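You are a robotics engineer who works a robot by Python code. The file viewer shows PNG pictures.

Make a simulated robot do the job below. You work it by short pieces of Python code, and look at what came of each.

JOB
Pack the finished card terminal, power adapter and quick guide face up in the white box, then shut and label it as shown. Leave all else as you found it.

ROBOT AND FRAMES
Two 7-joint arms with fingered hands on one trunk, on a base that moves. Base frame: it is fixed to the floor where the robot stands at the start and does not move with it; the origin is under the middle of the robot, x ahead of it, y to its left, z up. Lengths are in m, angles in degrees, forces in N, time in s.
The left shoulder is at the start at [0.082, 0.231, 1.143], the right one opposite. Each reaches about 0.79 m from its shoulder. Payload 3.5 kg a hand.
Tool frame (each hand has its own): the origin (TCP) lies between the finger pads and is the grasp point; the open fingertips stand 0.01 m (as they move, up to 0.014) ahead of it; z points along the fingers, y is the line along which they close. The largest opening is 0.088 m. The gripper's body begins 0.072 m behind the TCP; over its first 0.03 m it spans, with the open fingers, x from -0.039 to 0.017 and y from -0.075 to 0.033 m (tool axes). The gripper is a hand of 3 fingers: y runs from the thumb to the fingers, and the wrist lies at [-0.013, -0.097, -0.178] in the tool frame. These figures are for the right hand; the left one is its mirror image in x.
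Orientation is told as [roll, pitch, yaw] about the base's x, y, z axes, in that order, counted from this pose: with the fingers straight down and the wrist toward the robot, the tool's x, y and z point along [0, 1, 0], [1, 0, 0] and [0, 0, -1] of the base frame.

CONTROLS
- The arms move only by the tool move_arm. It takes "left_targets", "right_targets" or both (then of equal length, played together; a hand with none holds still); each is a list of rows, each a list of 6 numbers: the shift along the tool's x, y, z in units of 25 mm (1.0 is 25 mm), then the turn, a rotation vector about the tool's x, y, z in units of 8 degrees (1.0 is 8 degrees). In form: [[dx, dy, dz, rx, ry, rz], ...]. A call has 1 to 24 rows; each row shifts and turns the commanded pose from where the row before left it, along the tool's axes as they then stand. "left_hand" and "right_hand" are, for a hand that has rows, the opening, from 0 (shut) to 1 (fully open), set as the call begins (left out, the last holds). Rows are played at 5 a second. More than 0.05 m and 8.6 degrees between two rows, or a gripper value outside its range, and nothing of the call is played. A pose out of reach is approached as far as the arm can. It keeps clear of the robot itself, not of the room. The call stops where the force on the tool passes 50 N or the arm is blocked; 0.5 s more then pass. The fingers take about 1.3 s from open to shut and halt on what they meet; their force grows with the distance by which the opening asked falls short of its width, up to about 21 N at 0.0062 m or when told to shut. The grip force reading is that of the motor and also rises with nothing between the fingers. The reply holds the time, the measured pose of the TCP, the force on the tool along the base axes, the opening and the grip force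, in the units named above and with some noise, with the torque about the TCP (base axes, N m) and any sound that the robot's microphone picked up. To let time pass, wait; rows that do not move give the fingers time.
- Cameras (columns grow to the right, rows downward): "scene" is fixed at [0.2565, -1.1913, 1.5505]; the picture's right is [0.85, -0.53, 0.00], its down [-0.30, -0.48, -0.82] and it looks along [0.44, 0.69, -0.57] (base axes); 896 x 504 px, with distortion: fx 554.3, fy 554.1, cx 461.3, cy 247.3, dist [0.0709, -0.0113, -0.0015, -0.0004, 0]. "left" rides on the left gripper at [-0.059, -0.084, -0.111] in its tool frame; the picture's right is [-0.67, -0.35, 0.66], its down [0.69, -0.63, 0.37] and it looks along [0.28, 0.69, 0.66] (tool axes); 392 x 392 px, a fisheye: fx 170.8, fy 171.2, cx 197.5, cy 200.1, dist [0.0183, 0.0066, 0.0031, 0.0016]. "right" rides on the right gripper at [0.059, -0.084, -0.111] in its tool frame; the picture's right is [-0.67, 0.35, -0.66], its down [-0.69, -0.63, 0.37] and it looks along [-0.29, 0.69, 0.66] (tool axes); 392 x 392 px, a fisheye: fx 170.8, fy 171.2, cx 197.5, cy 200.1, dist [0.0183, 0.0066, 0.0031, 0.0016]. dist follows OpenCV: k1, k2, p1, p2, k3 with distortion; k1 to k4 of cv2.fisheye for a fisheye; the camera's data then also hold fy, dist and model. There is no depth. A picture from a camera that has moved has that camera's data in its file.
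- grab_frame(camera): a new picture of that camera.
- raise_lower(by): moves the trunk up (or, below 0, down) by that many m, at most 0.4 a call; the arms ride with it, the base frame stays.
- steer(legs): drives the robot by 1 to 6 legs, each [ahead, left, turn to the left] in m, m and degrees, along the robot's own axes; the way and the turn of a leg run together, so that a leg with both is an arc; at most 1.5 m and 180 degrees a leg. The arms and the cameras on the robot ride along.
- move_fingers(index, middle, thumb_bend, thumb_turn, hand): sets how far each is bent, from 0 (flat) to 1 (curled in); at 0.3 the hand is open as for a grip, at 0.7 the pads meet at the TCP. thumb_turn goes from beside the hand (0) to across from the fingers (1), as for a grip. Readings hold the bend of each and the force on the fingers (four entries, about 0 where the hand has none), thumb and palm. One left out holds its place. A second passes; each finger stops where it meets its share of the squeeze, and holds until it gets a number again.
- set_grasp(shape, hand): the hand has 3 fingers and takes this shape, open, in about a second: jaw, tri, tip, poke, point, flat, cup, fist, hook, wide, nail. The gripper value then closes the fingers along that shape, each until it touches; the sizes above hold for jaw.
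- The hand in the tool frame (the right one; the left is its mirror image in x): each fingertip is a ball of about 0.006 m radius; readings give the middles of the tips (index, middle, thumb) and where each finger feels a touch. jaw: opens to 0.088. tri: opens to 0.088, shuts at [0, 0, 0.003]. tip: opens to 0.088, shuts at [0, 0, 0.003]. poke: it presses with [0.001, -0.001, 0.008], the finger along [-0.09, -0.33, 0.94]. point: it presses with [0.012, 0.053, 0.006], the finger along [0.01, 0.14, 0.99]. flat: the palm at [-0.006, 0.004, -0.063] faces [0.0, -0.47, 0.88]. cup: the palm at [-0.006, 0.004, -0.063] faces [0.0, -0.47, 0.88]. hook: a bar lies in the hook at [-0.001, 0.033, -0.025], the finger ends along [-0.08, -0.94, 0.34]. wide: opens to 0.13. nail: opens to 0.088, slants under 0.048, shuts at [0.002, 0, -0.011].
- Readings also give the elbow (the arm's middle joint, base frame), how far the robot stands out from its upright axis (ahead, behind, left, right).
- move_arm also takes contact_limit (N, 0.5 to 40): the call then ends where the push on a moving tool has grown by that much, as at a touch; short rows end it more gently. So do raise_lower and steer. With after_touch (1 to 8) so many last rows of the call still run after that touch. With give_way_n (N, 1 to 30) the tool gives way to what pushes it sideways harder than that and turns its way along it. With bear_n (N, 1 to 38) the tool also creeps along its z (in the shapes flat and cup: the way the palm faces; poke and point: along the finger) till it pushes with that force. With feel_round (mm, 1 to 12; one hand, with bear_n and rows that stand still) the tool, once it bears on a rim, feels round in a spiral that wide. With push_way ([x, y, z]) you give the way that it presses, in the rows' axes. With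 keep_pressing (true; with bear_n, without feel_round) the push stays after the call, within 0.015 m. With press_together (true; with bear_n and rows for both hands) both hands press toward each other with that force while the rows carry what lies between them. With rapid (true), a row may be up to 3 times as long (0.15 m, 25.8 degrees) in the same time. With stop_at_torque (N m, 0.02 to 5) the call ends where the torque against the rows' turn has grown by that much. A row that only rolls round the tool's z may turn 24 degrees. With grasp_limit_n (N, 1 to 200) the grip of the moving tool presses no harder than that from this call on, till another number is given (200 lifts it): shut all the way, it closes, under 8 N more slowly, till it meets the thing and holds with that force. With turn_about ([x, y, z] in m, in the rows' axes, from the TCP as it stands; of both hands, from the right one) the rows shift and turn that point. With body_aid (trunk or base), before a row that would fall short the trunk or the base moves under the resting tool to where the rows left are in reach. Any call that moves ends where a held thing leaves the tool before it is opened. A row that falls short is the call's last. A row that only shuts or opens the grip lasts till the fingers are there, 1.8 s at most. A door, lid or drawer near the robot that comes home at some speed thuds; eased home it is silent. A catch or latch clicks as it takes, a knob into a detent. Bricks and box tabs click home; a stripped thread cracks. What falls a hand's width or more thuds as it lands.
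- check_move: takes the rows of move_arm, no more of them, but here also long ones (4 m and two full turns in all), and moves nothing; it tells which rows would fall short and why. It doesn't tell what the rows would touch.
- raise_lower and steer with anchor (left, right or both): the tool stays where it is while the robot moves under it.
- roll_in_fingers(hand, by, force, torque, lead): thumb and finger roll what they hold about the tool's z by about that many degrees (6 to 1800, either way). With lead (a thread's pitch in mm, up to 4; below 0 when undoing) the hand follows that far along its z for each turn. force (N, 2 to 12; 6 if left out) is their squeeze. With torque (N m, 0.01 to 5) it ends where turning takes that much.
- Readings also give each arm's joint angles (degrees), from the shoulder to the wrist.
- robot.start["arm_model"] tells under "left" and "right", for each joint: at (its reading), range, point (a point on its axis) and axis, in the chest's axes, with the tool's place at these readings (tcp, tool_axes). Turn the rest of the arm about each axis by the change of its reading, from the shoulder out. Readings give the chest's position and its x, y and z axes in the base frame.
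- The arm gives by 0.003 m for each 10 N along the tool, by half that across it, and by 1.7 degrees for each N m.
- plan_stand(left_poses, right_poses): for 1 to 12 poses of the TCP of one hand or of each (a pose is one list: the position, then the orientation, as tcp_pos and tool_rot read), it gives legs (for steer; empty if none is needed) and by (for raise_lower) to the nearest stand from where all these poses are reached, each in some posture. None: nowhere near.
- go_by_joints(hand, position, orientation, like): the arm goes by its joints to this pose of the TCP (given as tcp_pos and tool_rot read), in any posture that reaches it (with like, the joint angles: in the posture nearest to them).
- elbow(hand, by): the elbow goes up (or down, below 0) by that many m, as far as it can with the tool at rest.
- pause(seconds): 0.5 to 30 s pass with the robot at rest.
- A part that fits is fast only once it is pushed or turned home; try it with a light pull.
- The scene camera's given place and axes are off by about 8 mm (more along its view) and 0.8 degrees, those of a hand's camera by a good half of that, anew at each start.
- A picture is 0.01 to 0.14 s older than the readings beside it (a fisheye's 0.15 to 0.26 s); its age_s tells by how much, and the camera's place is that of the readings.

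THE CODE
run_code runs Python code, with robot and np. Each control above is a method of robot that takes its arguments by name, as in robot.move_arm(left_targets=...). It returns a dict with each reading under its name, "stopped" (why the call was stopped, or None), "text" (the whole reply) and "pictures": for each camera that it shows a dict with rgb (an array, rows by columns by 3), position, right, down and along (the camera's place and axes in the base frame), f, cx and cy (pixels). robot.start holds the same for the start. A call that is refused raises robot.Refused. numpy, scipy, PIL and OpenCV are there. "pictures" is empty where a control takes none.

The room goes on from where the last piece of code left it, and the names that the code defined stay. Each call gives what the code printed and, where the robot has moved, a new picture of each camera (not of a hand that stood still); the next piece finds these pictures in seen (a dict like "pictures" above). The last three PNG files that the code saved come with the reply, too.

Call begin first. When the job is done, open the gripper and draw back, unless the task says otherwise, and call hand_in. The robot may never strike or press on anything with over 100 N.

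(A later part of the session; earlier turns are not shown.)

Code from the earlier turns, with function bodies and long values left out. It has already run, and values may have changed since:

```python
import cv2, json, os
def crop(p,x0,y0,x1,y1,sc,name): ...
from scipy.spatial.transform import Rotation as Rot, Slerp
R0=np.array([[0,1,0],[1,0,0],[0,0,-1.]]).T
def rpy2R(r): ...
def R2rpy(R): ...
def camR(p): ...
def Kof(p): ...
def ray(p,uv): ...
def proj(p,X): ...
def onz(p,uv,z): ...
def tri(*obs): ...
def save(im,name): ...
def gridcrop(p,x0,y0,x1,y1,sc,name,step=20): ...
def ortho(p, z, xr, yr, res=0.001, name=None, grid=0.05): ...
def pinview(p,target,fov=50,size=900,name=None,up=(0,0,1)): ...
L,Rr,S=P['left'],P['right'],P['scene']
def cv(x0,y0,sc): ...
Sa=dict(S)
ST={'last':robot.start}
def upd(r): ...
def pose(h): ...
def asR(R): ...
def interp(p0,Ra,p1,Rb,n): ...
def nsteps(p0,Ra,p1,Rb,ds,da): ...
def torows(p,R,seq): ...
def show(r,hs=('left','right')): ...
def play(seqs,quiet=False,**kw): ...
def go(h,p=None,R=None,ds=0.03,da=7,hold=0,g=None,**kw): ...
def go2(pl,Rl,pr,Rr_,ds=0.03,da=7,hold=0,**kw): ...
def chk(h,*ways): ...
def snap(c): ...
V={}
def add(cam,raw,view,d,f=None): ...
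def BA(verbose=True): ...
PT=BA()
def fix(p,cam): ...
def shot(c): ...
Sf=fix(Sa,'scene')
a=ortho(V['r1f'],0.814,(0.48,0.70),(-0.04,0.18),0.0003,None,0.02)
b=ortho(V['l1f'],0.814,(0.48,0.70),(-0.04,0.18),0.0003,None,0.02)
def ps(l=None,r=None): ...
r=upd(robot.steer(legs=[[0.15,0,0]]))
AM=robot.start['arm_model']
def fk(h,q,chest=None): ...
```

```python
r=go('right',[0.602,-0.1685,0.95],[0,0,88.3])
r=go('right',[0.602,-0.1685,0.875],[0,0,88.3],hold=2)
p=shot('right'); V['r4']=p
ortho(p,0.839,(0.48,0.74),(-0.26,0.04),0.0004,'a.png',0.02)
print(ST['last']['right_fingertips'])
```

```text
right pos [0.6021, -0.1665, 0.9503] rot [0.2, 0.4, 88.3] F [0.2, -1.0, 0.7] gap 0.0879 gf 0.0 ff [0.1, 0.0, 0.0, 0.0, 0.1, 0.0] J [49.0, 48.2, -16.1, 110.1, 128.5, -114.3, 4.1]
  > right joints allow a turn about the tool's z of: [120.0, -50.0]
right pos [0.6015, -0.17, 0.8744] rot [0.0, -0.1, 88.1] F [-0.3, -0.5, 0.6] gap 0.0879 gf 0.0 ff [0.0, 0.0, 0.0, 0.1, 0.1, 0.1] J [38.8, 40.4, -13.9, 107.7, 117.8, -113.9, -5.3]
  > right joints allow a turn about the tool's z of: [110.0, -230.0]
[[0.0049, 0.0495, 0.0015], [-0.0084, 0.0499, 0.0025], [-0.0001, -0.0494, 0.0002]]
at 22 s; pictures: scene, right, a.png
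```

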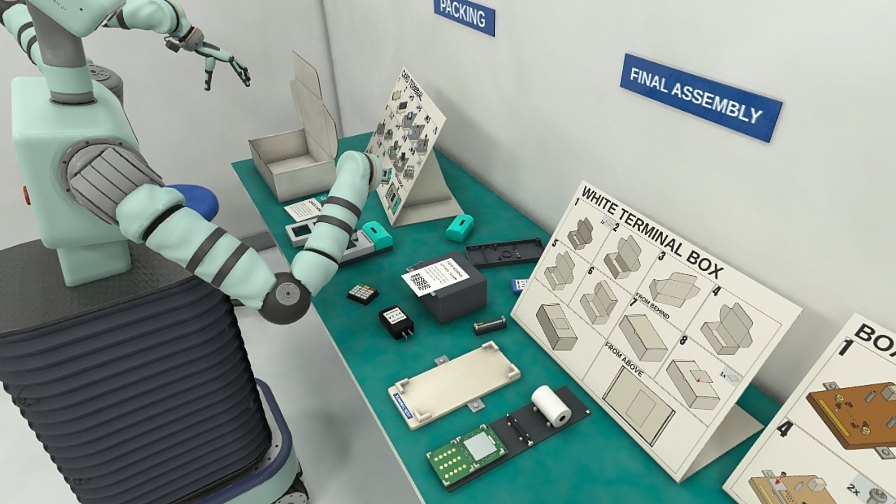

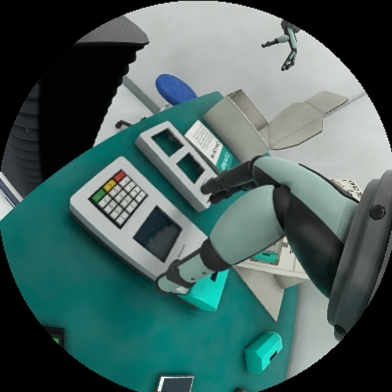

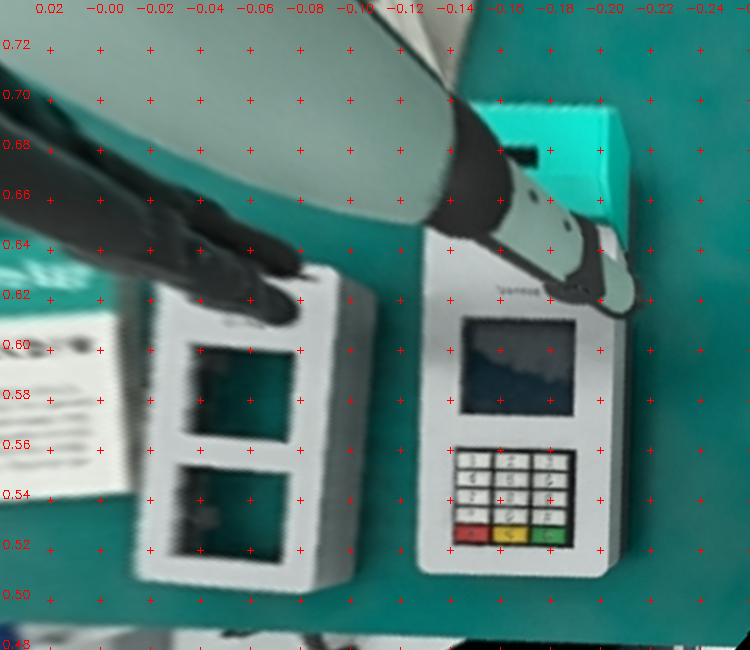

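```python
r=go('right',[0.607,-0.1675,0.86],[0,0,88.5],hold=1)
r=go('right',[0.607,-0.1675,0.808],[0,0,88.5],ds=0.003,contact_limit=3)
print(r['text'])
```

```text
right pos [0.6076, -0.1668, 0.8608] rot [0.1, -0.1, 88.6] F [0.5, -0.5, 1.1] gap 0.0879 gf 0.1 ff [0.0, 0.0, 0.1, 0.0, 0.0, 0.0] J [38.5, 38.6, -14.5, 105.2, 115.9, -113.5, -8.2]
  > right joints allow a turn about the tool's z of: [140.0, -220.0]
right pos [0.6078, -0.1678, 0.8156] rot [-0.3, 0.1, 88.7] F [0.3, -2.5, -0.3] gap 0.0882 gf 0.0 ff [0.0, 0.0, 0.0, 0.0, 2.0, 0.1] J [34.3, 35.1, -14.7, 102.6, 109.2, -110.7, -15.1]
STOPPED: stopped in row 18 (right hand): the force on the tool changed by as much as was asked; the commanded pose now lies on the row's line, as far along as the tool got
  > right joints allow a turn about the tool's z of: [140.0, -220.0]
  > stopped in row 18 (right hand): the force on the tool changed by as much as was asked; the commanded pose now lies on the row's line, as far along as the tool got
t: 26.3
left_tcp_pos: [0.5318, 0.399, 1.0493]
left_tool_rot: [0.0, -0.1, -10.4]
left_wrist_force: [0.5, -0.3, -0.2]
left_torque: [0.0, 0.0, 0.03]
left_finger_gap: 0.0876
left_gripper_force: 0.1
left_shape: jaw
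left_bend: [0.3, 0.3, 0.3, 0.97]
left_finger forces: [0.0, 0.0, 0.0, 0.1, 0.0, 0.1]
left_fingertips: [[-0.005, 0.0491, 0.002], [0.0095, 0.0501, 0.0027], [-0.0002, -0.0503, 0.0004]]
left_joint angles: [84.3, 130.7, -71.1, 130.8, 120.2, -55.5, 28.4]
left_elbow: [0.1582, 0.5032, 1.2482]
right_tcp_pos: [0.6078, -0.1678, 0.8156]
right_tool_rot: [-0.3, 0.1, 88.7]
right_wrist_force: [0.3, -2.5, -0.3]
right_torque: [0.04, 0.03, 0.0]
right_finger_gap: 0.0882
right_gripper_force: 0.0
right_shape: jaw
right_bend: [0.3, 0.3, 0.29, 0.97]
right_finger forces: [0.0, 0.0, 0.0, 0.0, 2.0, 0.1]
right_fingertips: [[0.0049, 0.0495, 0.0015], [-0.0084, 0.0499, 0.0025], [0.0001, -0.0508, 0.001]]
right_touch: [-, -, [0.0013, -0.0387, -0.0152]]
right_joint angles: [34.3, 35.1, -14.7, 102.6, 109.2, -110.7, -15.1]
right_elbow: [0.371, -0.3881, 0.8994]
right joints allow a turn about the tool's z of: [140.0, -220.0]
trunk travel left (down, up): [-0.201, 0.253]
robot x, y, heading: [0.1476, -0.0022, -0.2]
stands out: [0.52, 0.248, 0.577, 0.462]
chest position: [0.1745, -0.0007, 1.1225]
chest axes: [[0.9851, -0.0027, -0.1717], [0.0027, 1.0, -0.0002], [0.1717, -0.0003, 0.9852]]
stopped in row 18 (right hand): the force on the tool changed by as much as was asked; the commanded pose now lies on the row's line, as far along as the tool got
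at 26 s; pictures: scene, right
```

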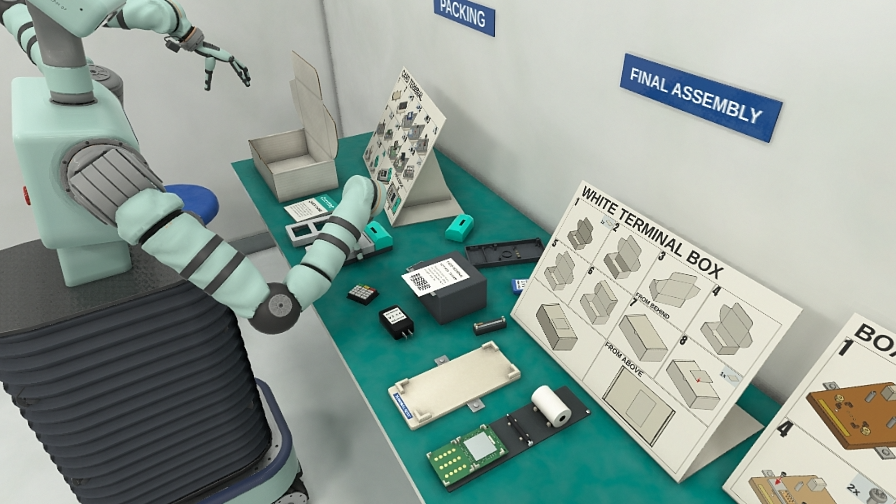

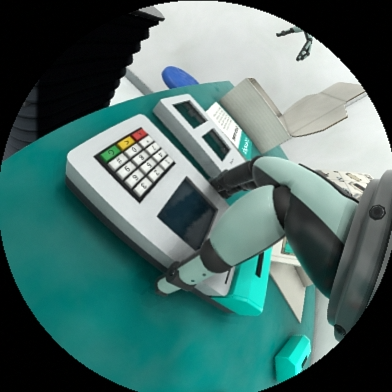

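```python
r=go('right',[0.607,-0.1685,0.819],[0,0,88.5],hold=1)
r=upd(robot.move_arm(right_targets=[[0]*6],right_hand=0.0,grasp_limit_n=18)); show(r,['right']); print(r.get('right_touch'),r['right_fingertips'])
r=go('right',[0.607,-0.1685,0.84],[0,0,88.5],ds=0.005,hold=4); print(r.get('right_mean force'),r['right_torque'],r.get('right_touch'))
```

```text
right pos [0.6063, -0.1672, 0.8186] rot [-0.2, 0.2, 88.2] F [0.4, -0.7, 0.3] gap 0.0834 gf 0.1 ff [0.1, 0.0, 0.1, 0.0, 1.0, 0.0] J [34.3, 35.5, -14.7, 103.2, 109.3, -110.6, -14.3]
  > right joints allow a turn about the tool's z of: [140.0, -220.0]
right pos [0.6062, -0.1668, 0.8186] rot [-0.2, 0.3, 88.2] F [0.3, 0.4, 1.4] gap 0.0788 gf 10.3 ff [0.1, 1.2, 0.0, 0.0, 1.0, 0.0] J [34.3, 35.5, -14.7, 103.2, 109.3, -110.6, -14.2]
  > right joints allow a turn about the tool's z of: [140.0, -220.0]
[None, [-0.0091, 0.0356, 0.0029], [0.0014, -0.0384, -0.0124]] [[0.0051, 0.042, 0.0029], [-0.0094, 0.041, 0.002], [0.0001, -0.0505, 0.0011]]
right pos [0.6082, -0.1696, 0.8396] rot [0.1, -0.5, 88.7] F [-0.4, 0.2, -4.0] gap 0.0715 gf 18.4 ff [13.8, 6.7, 0.0, 0.0, 21.1, 0.1] J [36.6, 37.9, -14.9, 104.0, 113.3, -111.2, -12.0]
  > right joints allow a turn about the tool's z of: [150.0, -220.0]
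[0.28, -0.2, -3.28] [-0.04, -0.02, 0.0] [[0.0054, 0.0361, 0.0025], [-0.009, 0.0354, 0.0033], [0.0007, -0.0391, -0.0106]]
at 30 s; pictures: scene, right
```

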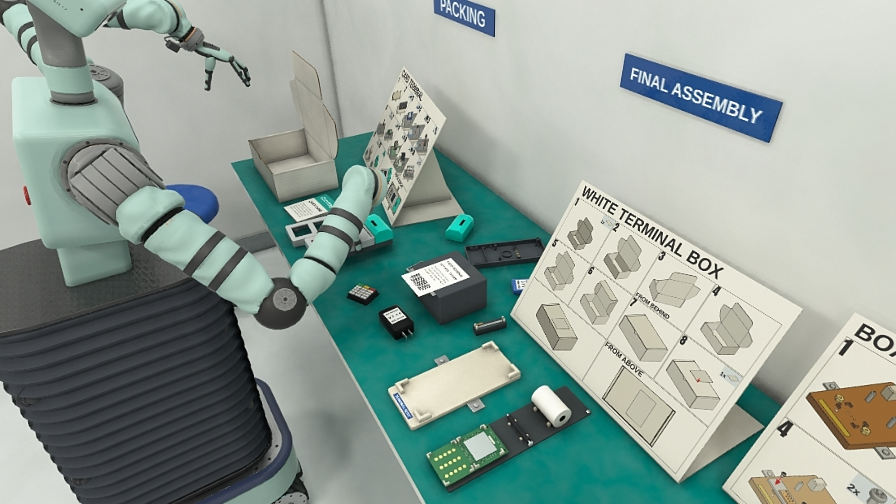

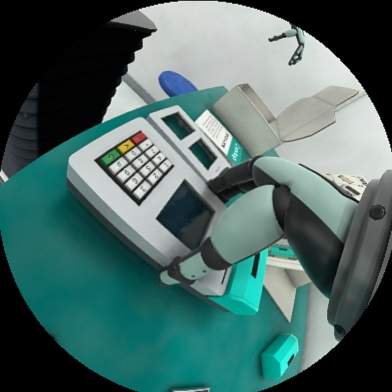

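```python
r=go('right',[0.60,-0.1685,0.96],[0,0,88.5],ds=0.015,quiet=True)
r=go('right',[0.58,-0.10,0.97],[0,0,-2],ds=0.015,da=5)
r=upd(robot.steer(legs=[[0,0.18,0]])); show(r); print(r['robot x, y, heading'],r['right_touch'])
chk('right',([0.635,0.283,0.96],[0,0,-2]),([0.635,0.283,0.82],[0,0,-2]))
p=shot('left'); pinview(p,pose('right')[0],50,900,'a.png')
p=shot('scene'); pinview(p,pose('right')[0],22,900,'b.png')
```

```text
right pos [0.5792, -0.0997, 0.9684] rot [0.0, 0.0, -1.9] F [-0.3, 0.0, -3.6] gap 0.0725 gf 18.4 ff [12.6, 6.1, 0.0, 0.0, 19.1, 0.0] J [76.7, 50.7, -53.8, 135.1, 101.5, -134.2, 139.8]
  > right joints allow a turn about the tool's z of: [20.0, -150.0]
left pos [0.5353, 0.5751, 1.049] rot [-0.2, 0.0, -10.5] F [-0.7, 0.1, -0.3] gap 0.0876 gf 0.1 ff [0.0, 0.0, 0.1, 0.0, 0.1, 0.1] J [84.3, 130.8, -71.1, 130.9, 120.1, -55.4, 28.5]
right pos [0.5793, 0.0748, 0.97] rot [0.0, -0.3, -2.0] F [-0.8, -0.7, -3.2] gap 0.0734 gf 18.4 ff [12.5, 5.9, 0.0, 0.1, 18.4, 0.0] J [76.5, 50.8, -53.7, 135.2, 101.1, -134.2, 139.6]
[0.1476, 0.1761, -0.4] [[0.005, 0.0351, 0.0038], [-0.0087, 0.0355, 0.0043], [0.0013, -0.0399, -0.01]]
every row is in reach
right fingertips at the last pose, as now bent (base frame): [[0.673, 0.287, 0.816], [0.674, 0.273, 0.816], [0.588, 0.285, 0.818]]
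at 38 s; pictures: scene, right, left, a.png, b.png
```

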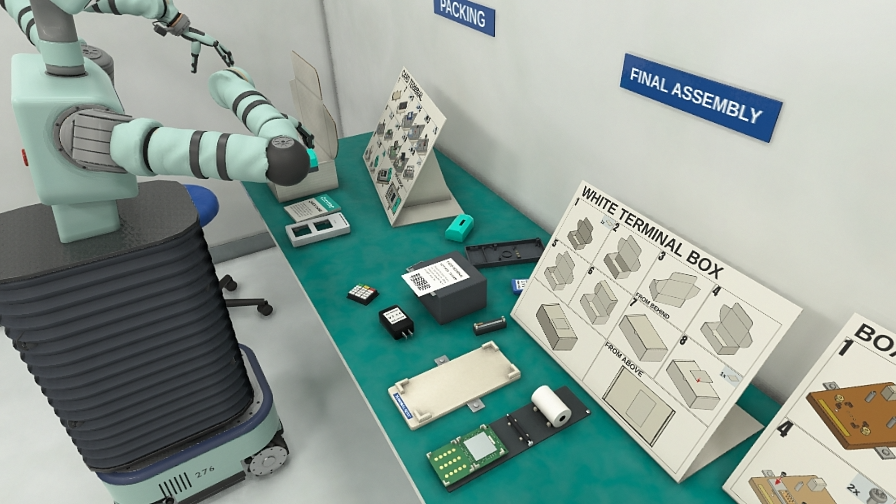

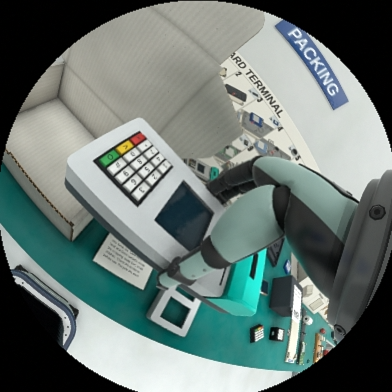

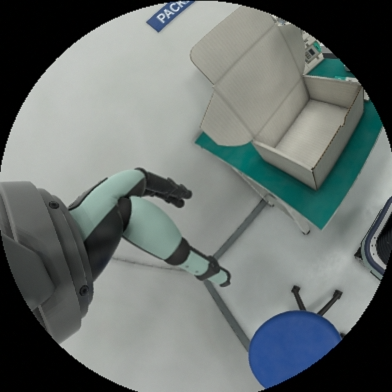

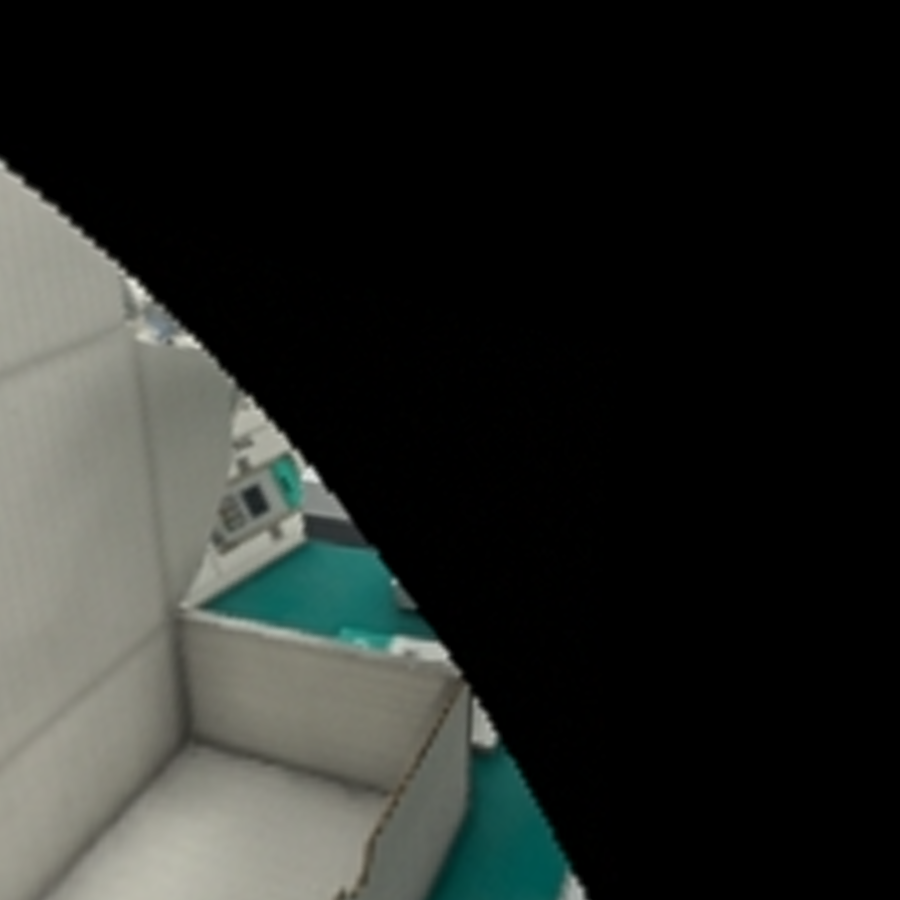

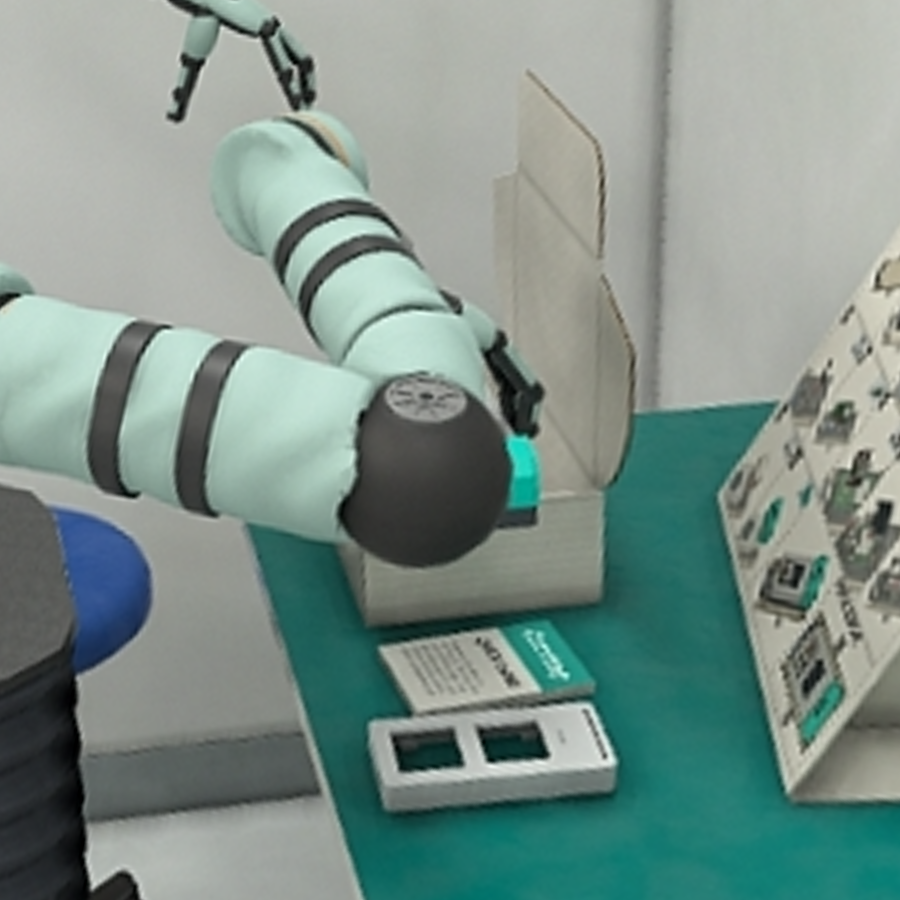

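```python
r=go('left',[0.58,0.60,1.00],[0,0,-55])
r=go('right',[0.632,0.278,0.94],[0,0,-2],ds=0.015,hold=2)
def overlay(p,polys,name=None,col=(255,0,0)):
    im=p['rgb'].copy()
    for poly in polys:
        poly=np.array(poly,float)
        if len(poly)==1:
            uv=proj(p,poly)[0]; cv2.drawMarker(im,(int(uv[0]),int(uv[1])),col,cv2.MARKER_CROSS,11,1); continue
        pts=np.vstack([np.linspace(a,b,8) for a,b in zip(poly[:-1],poly[1:])])
        cv2.polylines(im,[np.int32(proj(p,pts)*16)],False,col,1,cv2.LINE_AA,4)
    if name: save(im,name)
    return im
rim=[PT[k] for k in('bFTR','bFTL','bBTL','bBTR','bFTR')]
p=shot('left'); q=pinview(p,[0.63,0.28,0.92],60,900); overlay(q,[rim],'a.png')
p=shot('right'); q=pinview(p,[0.63,0.30,0.86],100,900); overlay(q,[rim],'b.png')
```

```text
left pos [0.5796, 0.5992, 1.0] rot [0.2, 0.2, -55.2] F [-0.4, 1.3, -0.1] gap 0.0876 gf 0.1 ff [0.1, 0.1, 0.0, 0.1, 0.0, 0.1] J [88.7, 114.0, -86.7, 104.6, 155.6, -66.4, -40.6]
  > left joints allow a turn about the tool's z of: [10.0, -130.0]
right pos [0.6304, 0.2798, 0.9381] rot [-0.2, -0.1, -2.1] F [-0.2, -0.5, -3.2] gap 0.0729 gf 17.8 ff [12.3, 5.9, 0.0, 0.0, 18.2, 0.0] J [86.8, 12.2, -62.1, 93.9, 85.4, -130.5, 134.8]
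  > right joints allow a turn about the tool's z of: [40.0, -160.0]
at 44 s; pictures: scene, right, left, a.png, b.png
```

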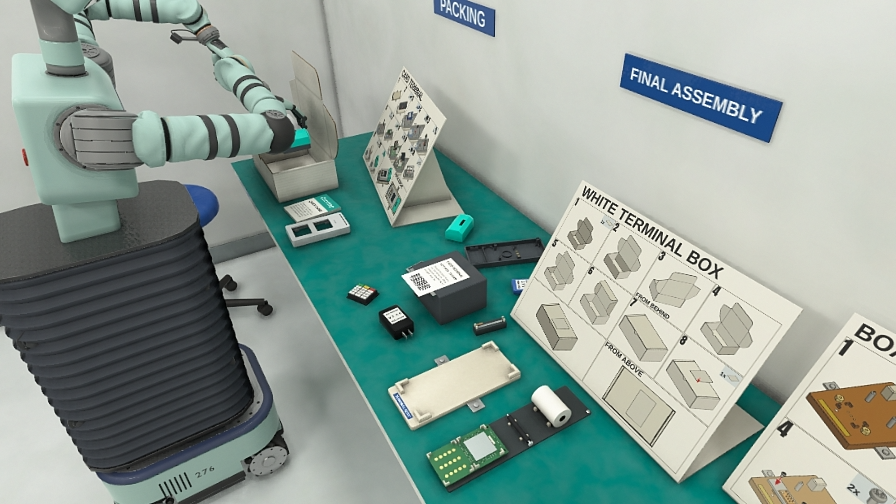

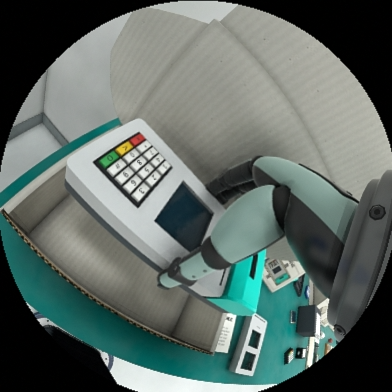

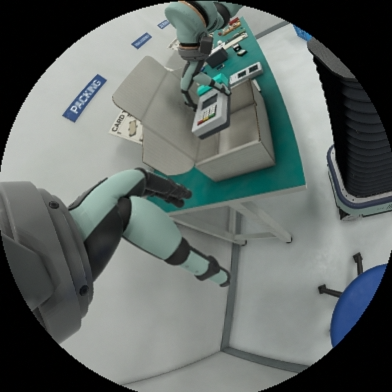

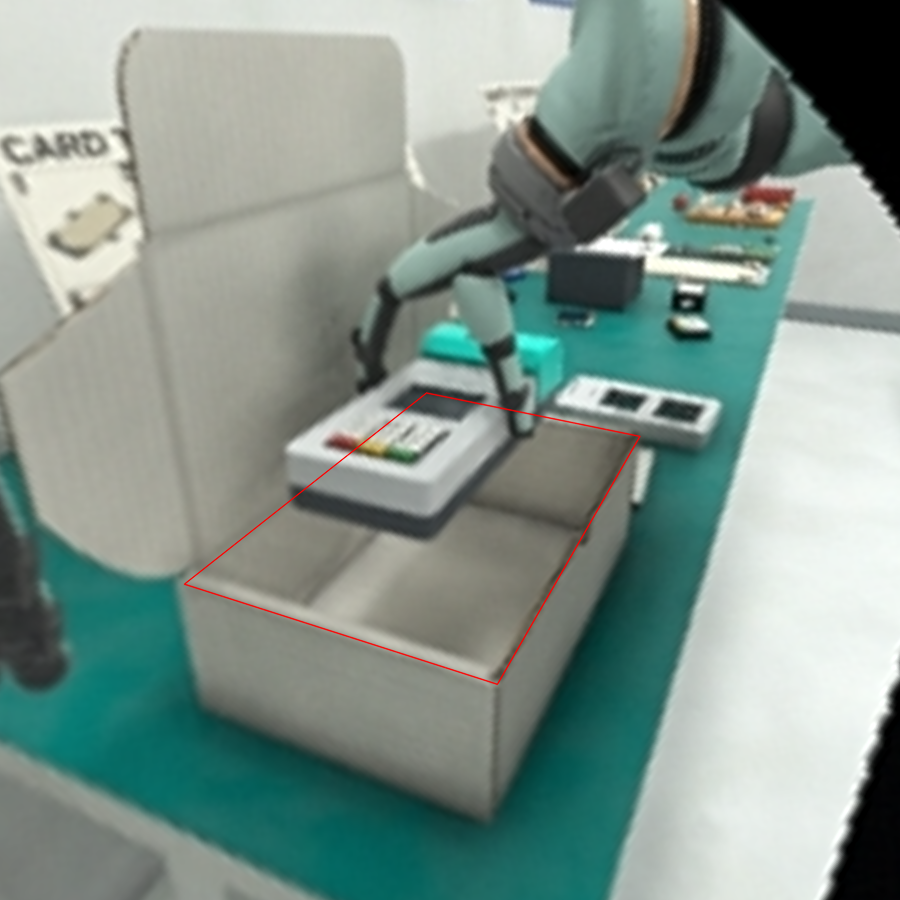

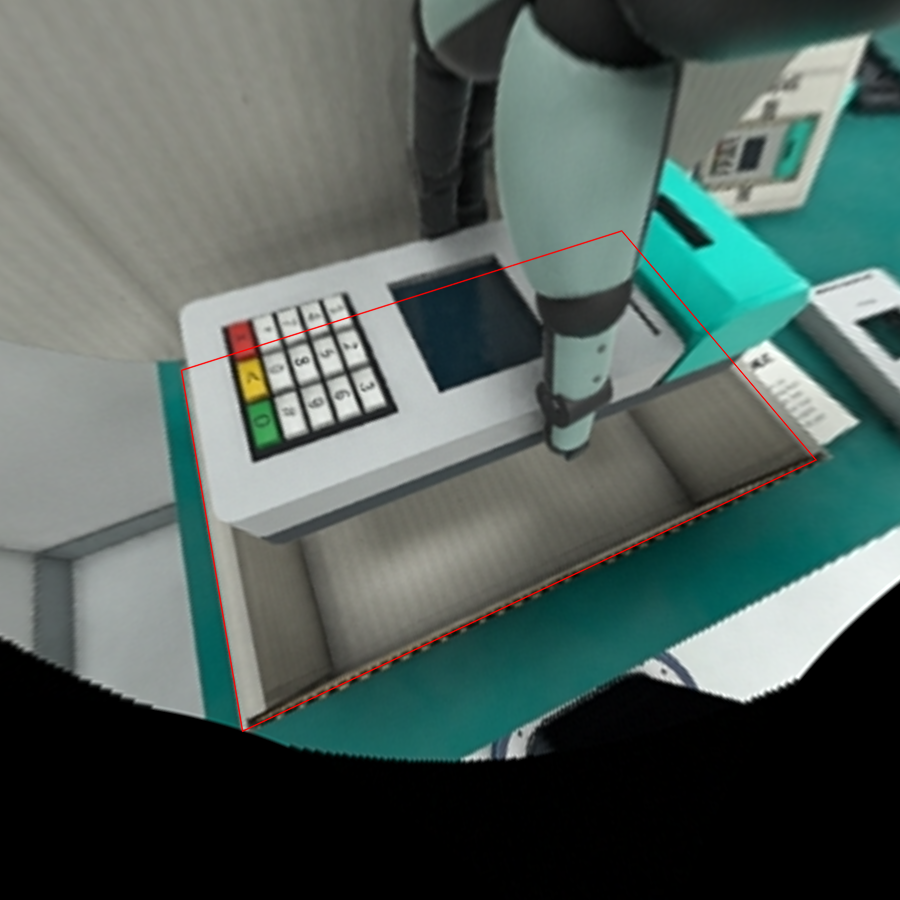

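```python
r=go('right',[0.640,0.278,0.87],[0,0,-2],ds=0.01,hold=2); print(r['right_elbow'])
r=go('right',[0.640,0.278,0.812],[0,0,-2],ds=0.003,contact_limit=4.5); print(r['right_elbow'],r['right_touch'])
p=shot('left'); q=pinview(p,[0.63,0.28,0.88],50,900); overlay(q,[rim],'a.png')
p=shot('right'); q=pinview(p,[0.63,0.30,0.82],100,900); overlay(q,[rim],'b.png')
```

```text
right pos [0.6415, 0.2779, 0.8701] rot [-0.2, -0.1, -2.1] F [-0.3, -0.2, -2.8] gap 0.0731 gf 17.9 ff [12.5, 5.9, 0.0, 0.0, 18.2, 0.1] J [80.0, 11.2, -66.6, 89.9, 71.9, -119.4, 127.7]
  > right joints allow a turn about the tool's z of: [30.0, -150.0]
[0.5123, -0.0201, 1.0277]
right pos [0.6397, 0.2773, 0.8246] rot [0.3, -0.1, -2.2] F [0.1, 0.4, -1.4] gap 0.0731 gf 18.0 ff [12.4, 5.1, 0.1, 0.1, 17.2, 0.1] J [75.9, 10.1, -70.1, 87.1, 63.9, -112.1, 125.2]
STOPPED: stopped in row 19 (right hand): the force on the tool changed by as much as was asked; the commanded pose now lies on the row's line, as far along as the tool got
  > right joints allow a turn about the tool's z of: [40.0, -140.0]
  > stopped in row 19 (right hand): the force on the tool changed by as much as was asked; the commanded pose now lies on the row's line, as far along as the tool got
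[0.5021, -0.0188, 1.0016] [[0.0056, 0.0346, 0.0035], [-0.0089, 0.0349, 0.0042], [0.0002, -0.0404, -0.0102]]
at 51 s; pictures: scene, right, a.png, b.png
```

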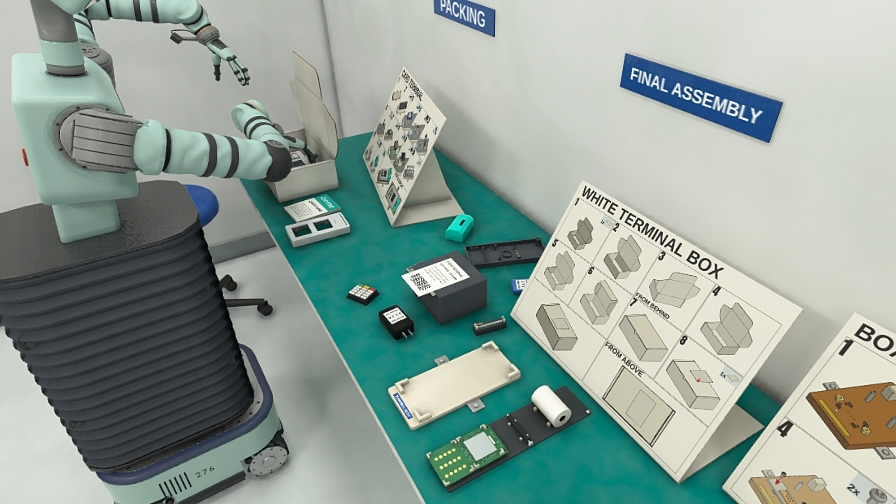

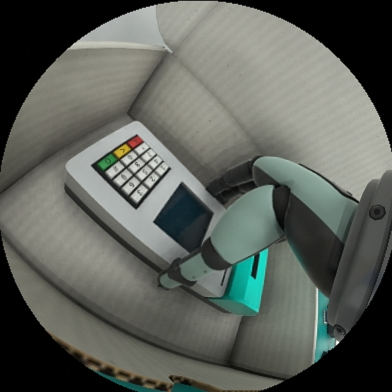

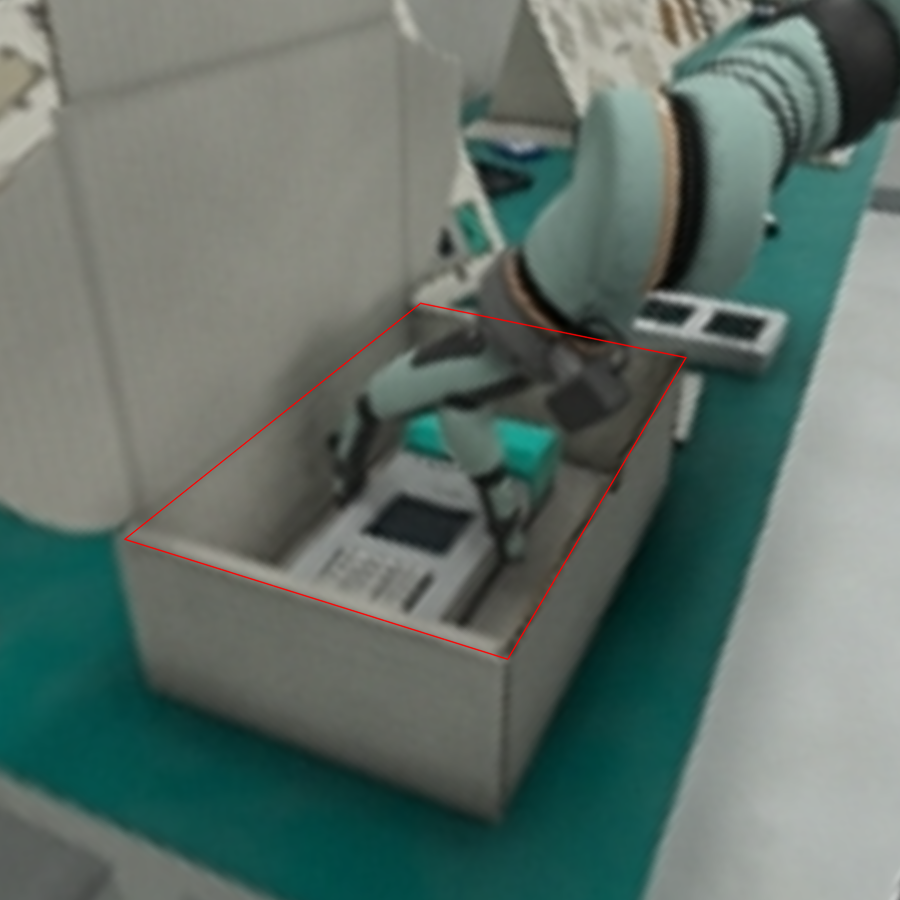

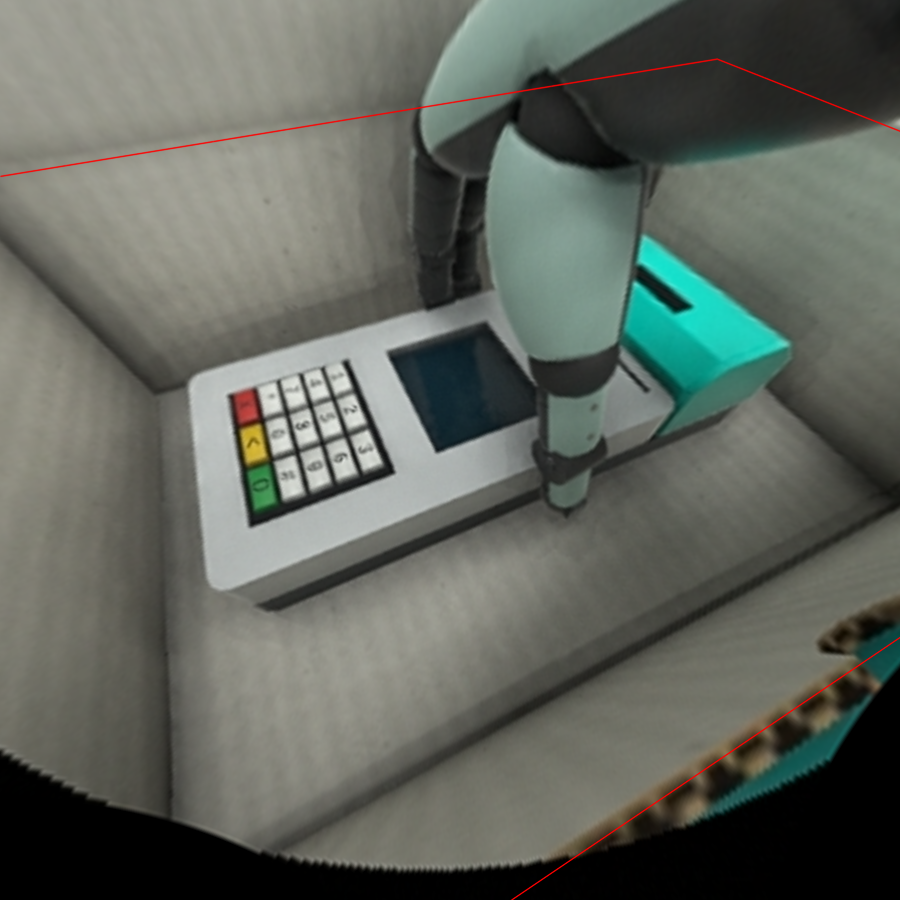

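```python
r=go('right',[0.639,0.278,0.822],[0,0,-2],ds=0.002,hold=1)
r=upd(robot.move_arm(right_targets=[[0]*6]*2,right_hand=0.86)); show(r,['right'])
r=upd(robot.move_arm(right_targets=[[0]*6]*3,right_hand=1.0)); show(r,['right'])
r=go('right',[0.638,0.278,0.87],[0,0,-2],ds=0.006,quiet=True)
r=go('right',[0.60,0.24,0.96],[0,0,-2],ds=0.015,hold=2)
p=shot('right'); ortho(p,0.841,(0.52,0.74),(0.13,0.43),0.0004,'a.png',0.02)
chk('right',([0.585,0.283,0.96],[0,0,88]),([0.585,0.283,0.83],[0,0,88]))
```

```text
right pos [0.6406, 0.2787, 0.8239] rot [0.3, -0.4, -1.8] F [-0.4, -2.4, 7.7] gap 0.0731 gf 18.0 ff [12.6, 5.1, 0.0, 0.0, 18.8, 0.0] J [75.9, 9.9, -70.3, 86.8, 63.4, -111.7, 124.7]
  > right joints allow a turn about the tool's z of: [40.0, -140.0]
right pos [0.6394, 0.2788, 0.8236] rot [0.2, -0.4, -1.8] F [0.3, 0.1, -0.4] gap 0.0737 gf 0.1 ff [0.4, 0.4, 0.1, 0.0, 0.6, 0.0] J [75.9, 10.0, -70.1, 86.9, 63.7, -112.0, 124.8]
  > right joints allow a turn about the tool's z of: [40.0, -140.0]
right pos [0.6393, 0.2788, 0.8238] rot [0.2, -0.4, -1.8] F [0.3, -0.5, -0.7] gap 0.0856 gf 0.1 ff [0.0, 0.1, 0.1, 0.0, 0.1, 0.0] J [75.9, 10.0, -70.1, 86.9, 63.7, -112.0, 124.8]
  > right joints allow a turn about the tool's z of: [40.0, -140.0]
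right pos [0.6004, 0.2388, 0.9583] rot [-0.2, 0.0, -2.2] F [0.0, 0.0, -0.3] gap 0.0856 gf 0.0 ff [0.0, 0.0, 0.0, 0.1, 0.0, 0.1] J [88.3, 20.4, -62.7, 107.8, 97.9, -138.8, 147.0]
  > right joints allow a turn about the tool's z of: [40.0, -170.0]
every row is in reach
right fingertips at the last pose, as now bent (base frame): [[0.581, 0.333, 0.83], [0.595, 0.333, 0.829], [0.583, 0.233, 0.831]]
at 59 s; pictures: scene, right, a.png
```

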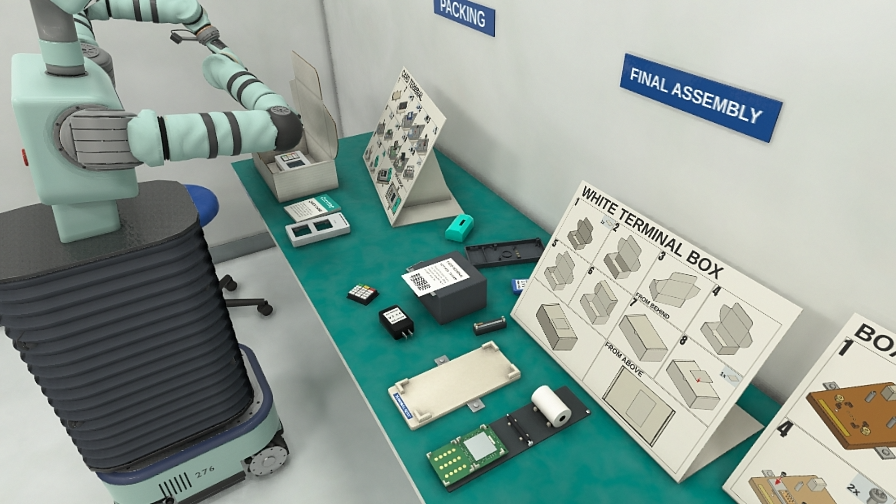

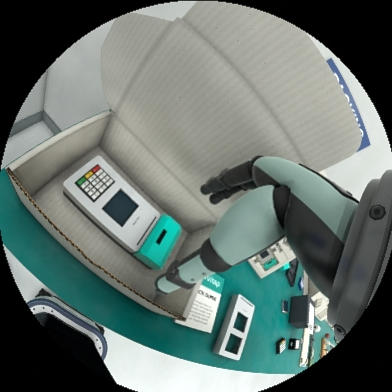

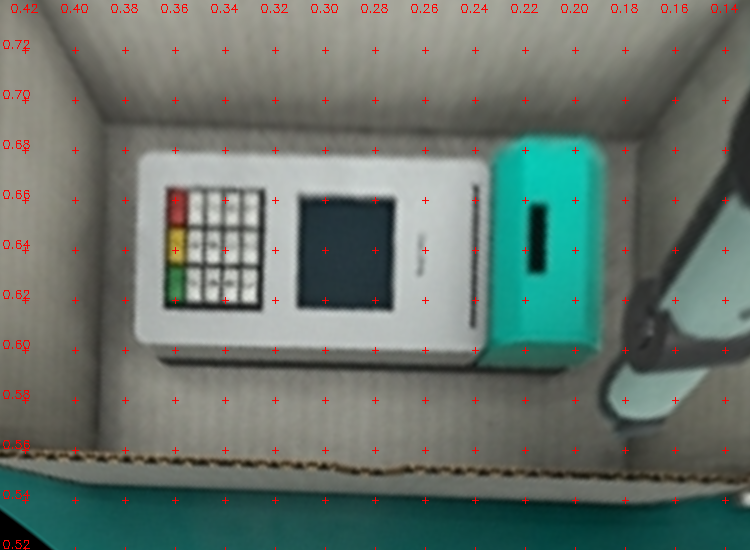

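```python
def RB(*steps):
    R=R0.copy()
    for ax,a in steps: R=Rot.from_euler(ax,a,degrees=True).as_matrix()@R
    return R
Rp=RB(('z',93),('y',8))
r=go('right',[0.574,0.275,0.96],Rp)
r=go('right',[0.574,0.275,0.90],Rp,ds=0.015,hold=1,quiet=True)
r=go('right',[0.574,0.275,0.831],Rp,ds=0.005,contact_limit=3)
p=shot('left'); q=pinview(p,[0.60,0.28,0.88],50,900); overlay(q,[rim],'a.png')
```

```text
right pos [0.5728, 0.2772, 0.962] rot [8.0, -0.4, 93.3] F [0.0, -0.8, -0.3] gap 0.0856 gf 0.2 ff [0.0, 0.1, 0.1, 0.0, 0.1, 0.1] J [71.7, 13.5, -36.8, 91.5, 111.5, -107.6, 19.2]
  > right joints allow a turn about the tool's z of: [130.0, -60.0]
right pos [0.5736, 0.2754, 0.833] rot [8.4, -0.3, 93.3] F [0.4, 0.2, 0.5] gap 0.0856 gf 0.0 ff [0.0, 0.1, 0.0, 0.1, 0.1, 0.0] J [58.8, 11.8, -43.4, 86.0, 97.5, -94.7, 1.6]
  > right joints allow a turn about the tool's z of: [110.0, -80.0]
at 67 s; pictures: scene, right, a.png
```

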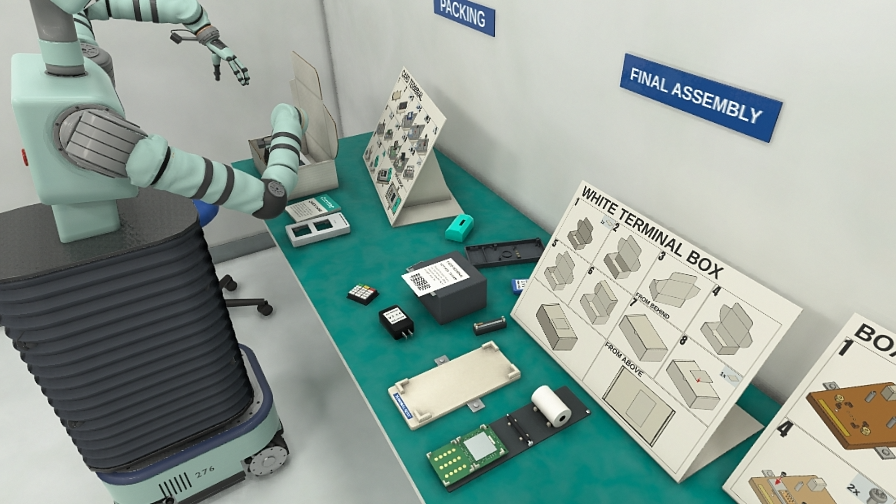

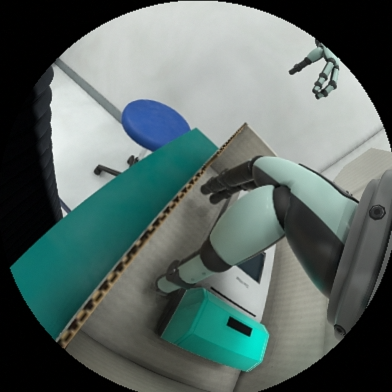

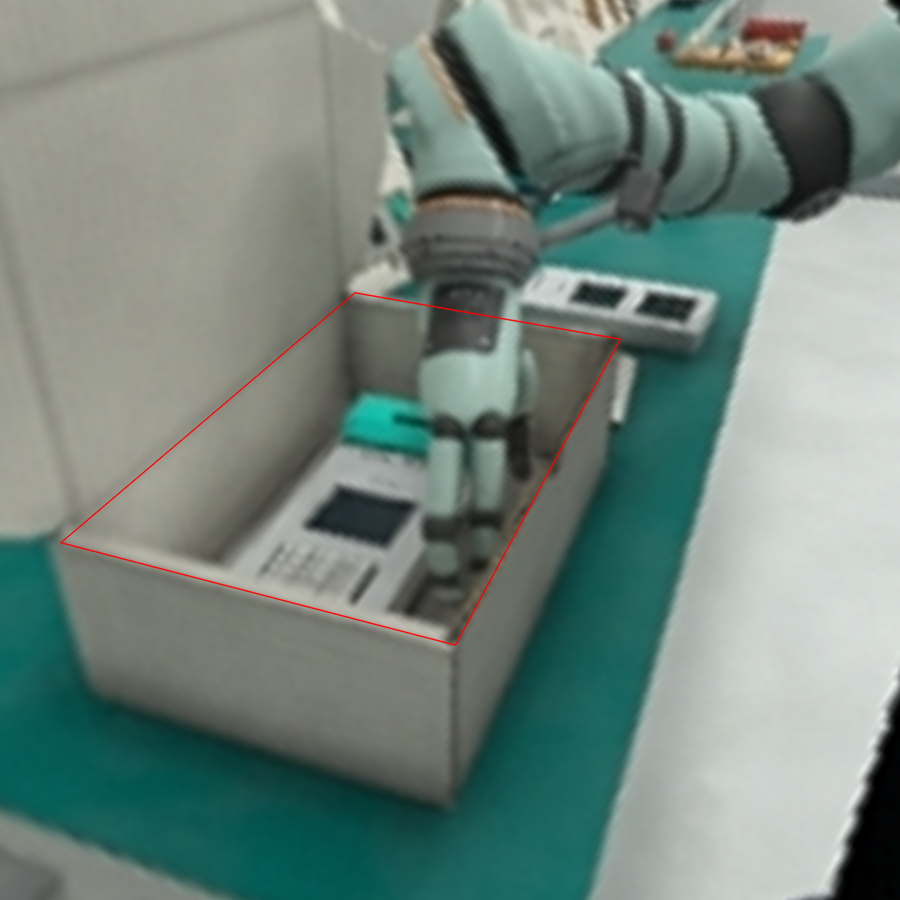

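```python
Rp=RB(('z',93),('y',0))
r=go('right',[0.583,0.275,0.830],Rp,ds=0.003,da=2,quiet=True)
for x in(0.592,0.601,0.610):
    r=go('right',[x,0.274,0.830],Rp,ds=0.002,hold=1,contact_limit=6); print(r['right_touch'] if 'right_touch' in r else None)
r=go('right',[0.595,0.274,0.84],Rp,ds=0.005,quiet=True)
r=go('right',[0.595,0.26,0.96],Rp,ds=0.015,quiet=True)
r=go('right',[0.60,0.20,0.97],[0,0,20],hold=2)
p=shot('right'); ortho(p,0.841,(0.52,0.74),(0.13,0.43),0.0004,'a.png',0.02)
p=shot('left'); q=pinview(p,[0.60,0.28,0.88],50,900); overlay(q,[rim],'b.png')
```

```text
right pos [0.5908, 0.2736, 0.8304] rot [-0.2, 0.0, 93.2] F [-1.5, 0.0, -0.5] gap 0.0805 gf 0.1 ff [0.0, 0.4, 0.0, 0.1, 0.6, 0.0] J [58.2, 12.3, -43.6, 88.3, 89.6, -91.6, -1.9]
  > right joints allow a turn about the tool's z of: [100.0, -90.0]
[None, [-0.0138, 0.0497, 0.0012], [-0.006, -0.0469, -0.0157]]
right pos [0.6028, 0.2738, 0.8299] rot [-0.2, 0.0, 93.3] F [-0.8, -0.4, 0.2] gap 0.0856 gf 0.1 ff [0.1, 0.7, 0.0, 0.0, 0.7, 0.0] J [60.6, 13.5, -45.5, 85.7, 91.2, -88.4, -4.0]
  > right joints allow a turn about the tool's z of: [100.0, -80.0]
[None, [-0.0136, 0.0517, 0.0004], [-0.0059, -0.051, 0.0005]]
right pos [0.6089, 0.2742, 0.8298] rot [0.3, -0.1, 92.9] F [-1.1, 0.0, -0.4] gap 0.0798 gf 0.1 ff [0.0, 0.4, 0.0, 0.1, 0.6, 0.0] J [61.3, 13.2, -45.0, 83.7, 91.9, -88.3, -5.0]
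  > right joints allow a turn about the tool's z of: [110.0, -70.0]
[None, [-0.0152, 0.0505, 0.0009], [-0.0062, -0.048, -0.0166]]
right pos [0.599, 0.1987, 0.9693] rot [0.0, -0.3, 19.6] F [-0.3, -0.2, -0.2] gap 0.0842 gf 0.1 ff [0.0, 0.1, 0.0, 0.1, 0.0, 0.0] J [81.6, 32.9, -56.7, 119.0, 87.7, -118.4, 111.7]
  > right joints allow a turn about the tool's z of: [80.0, -140.0]
at 79 s; pictures: scene, right, a.png, b.png
```

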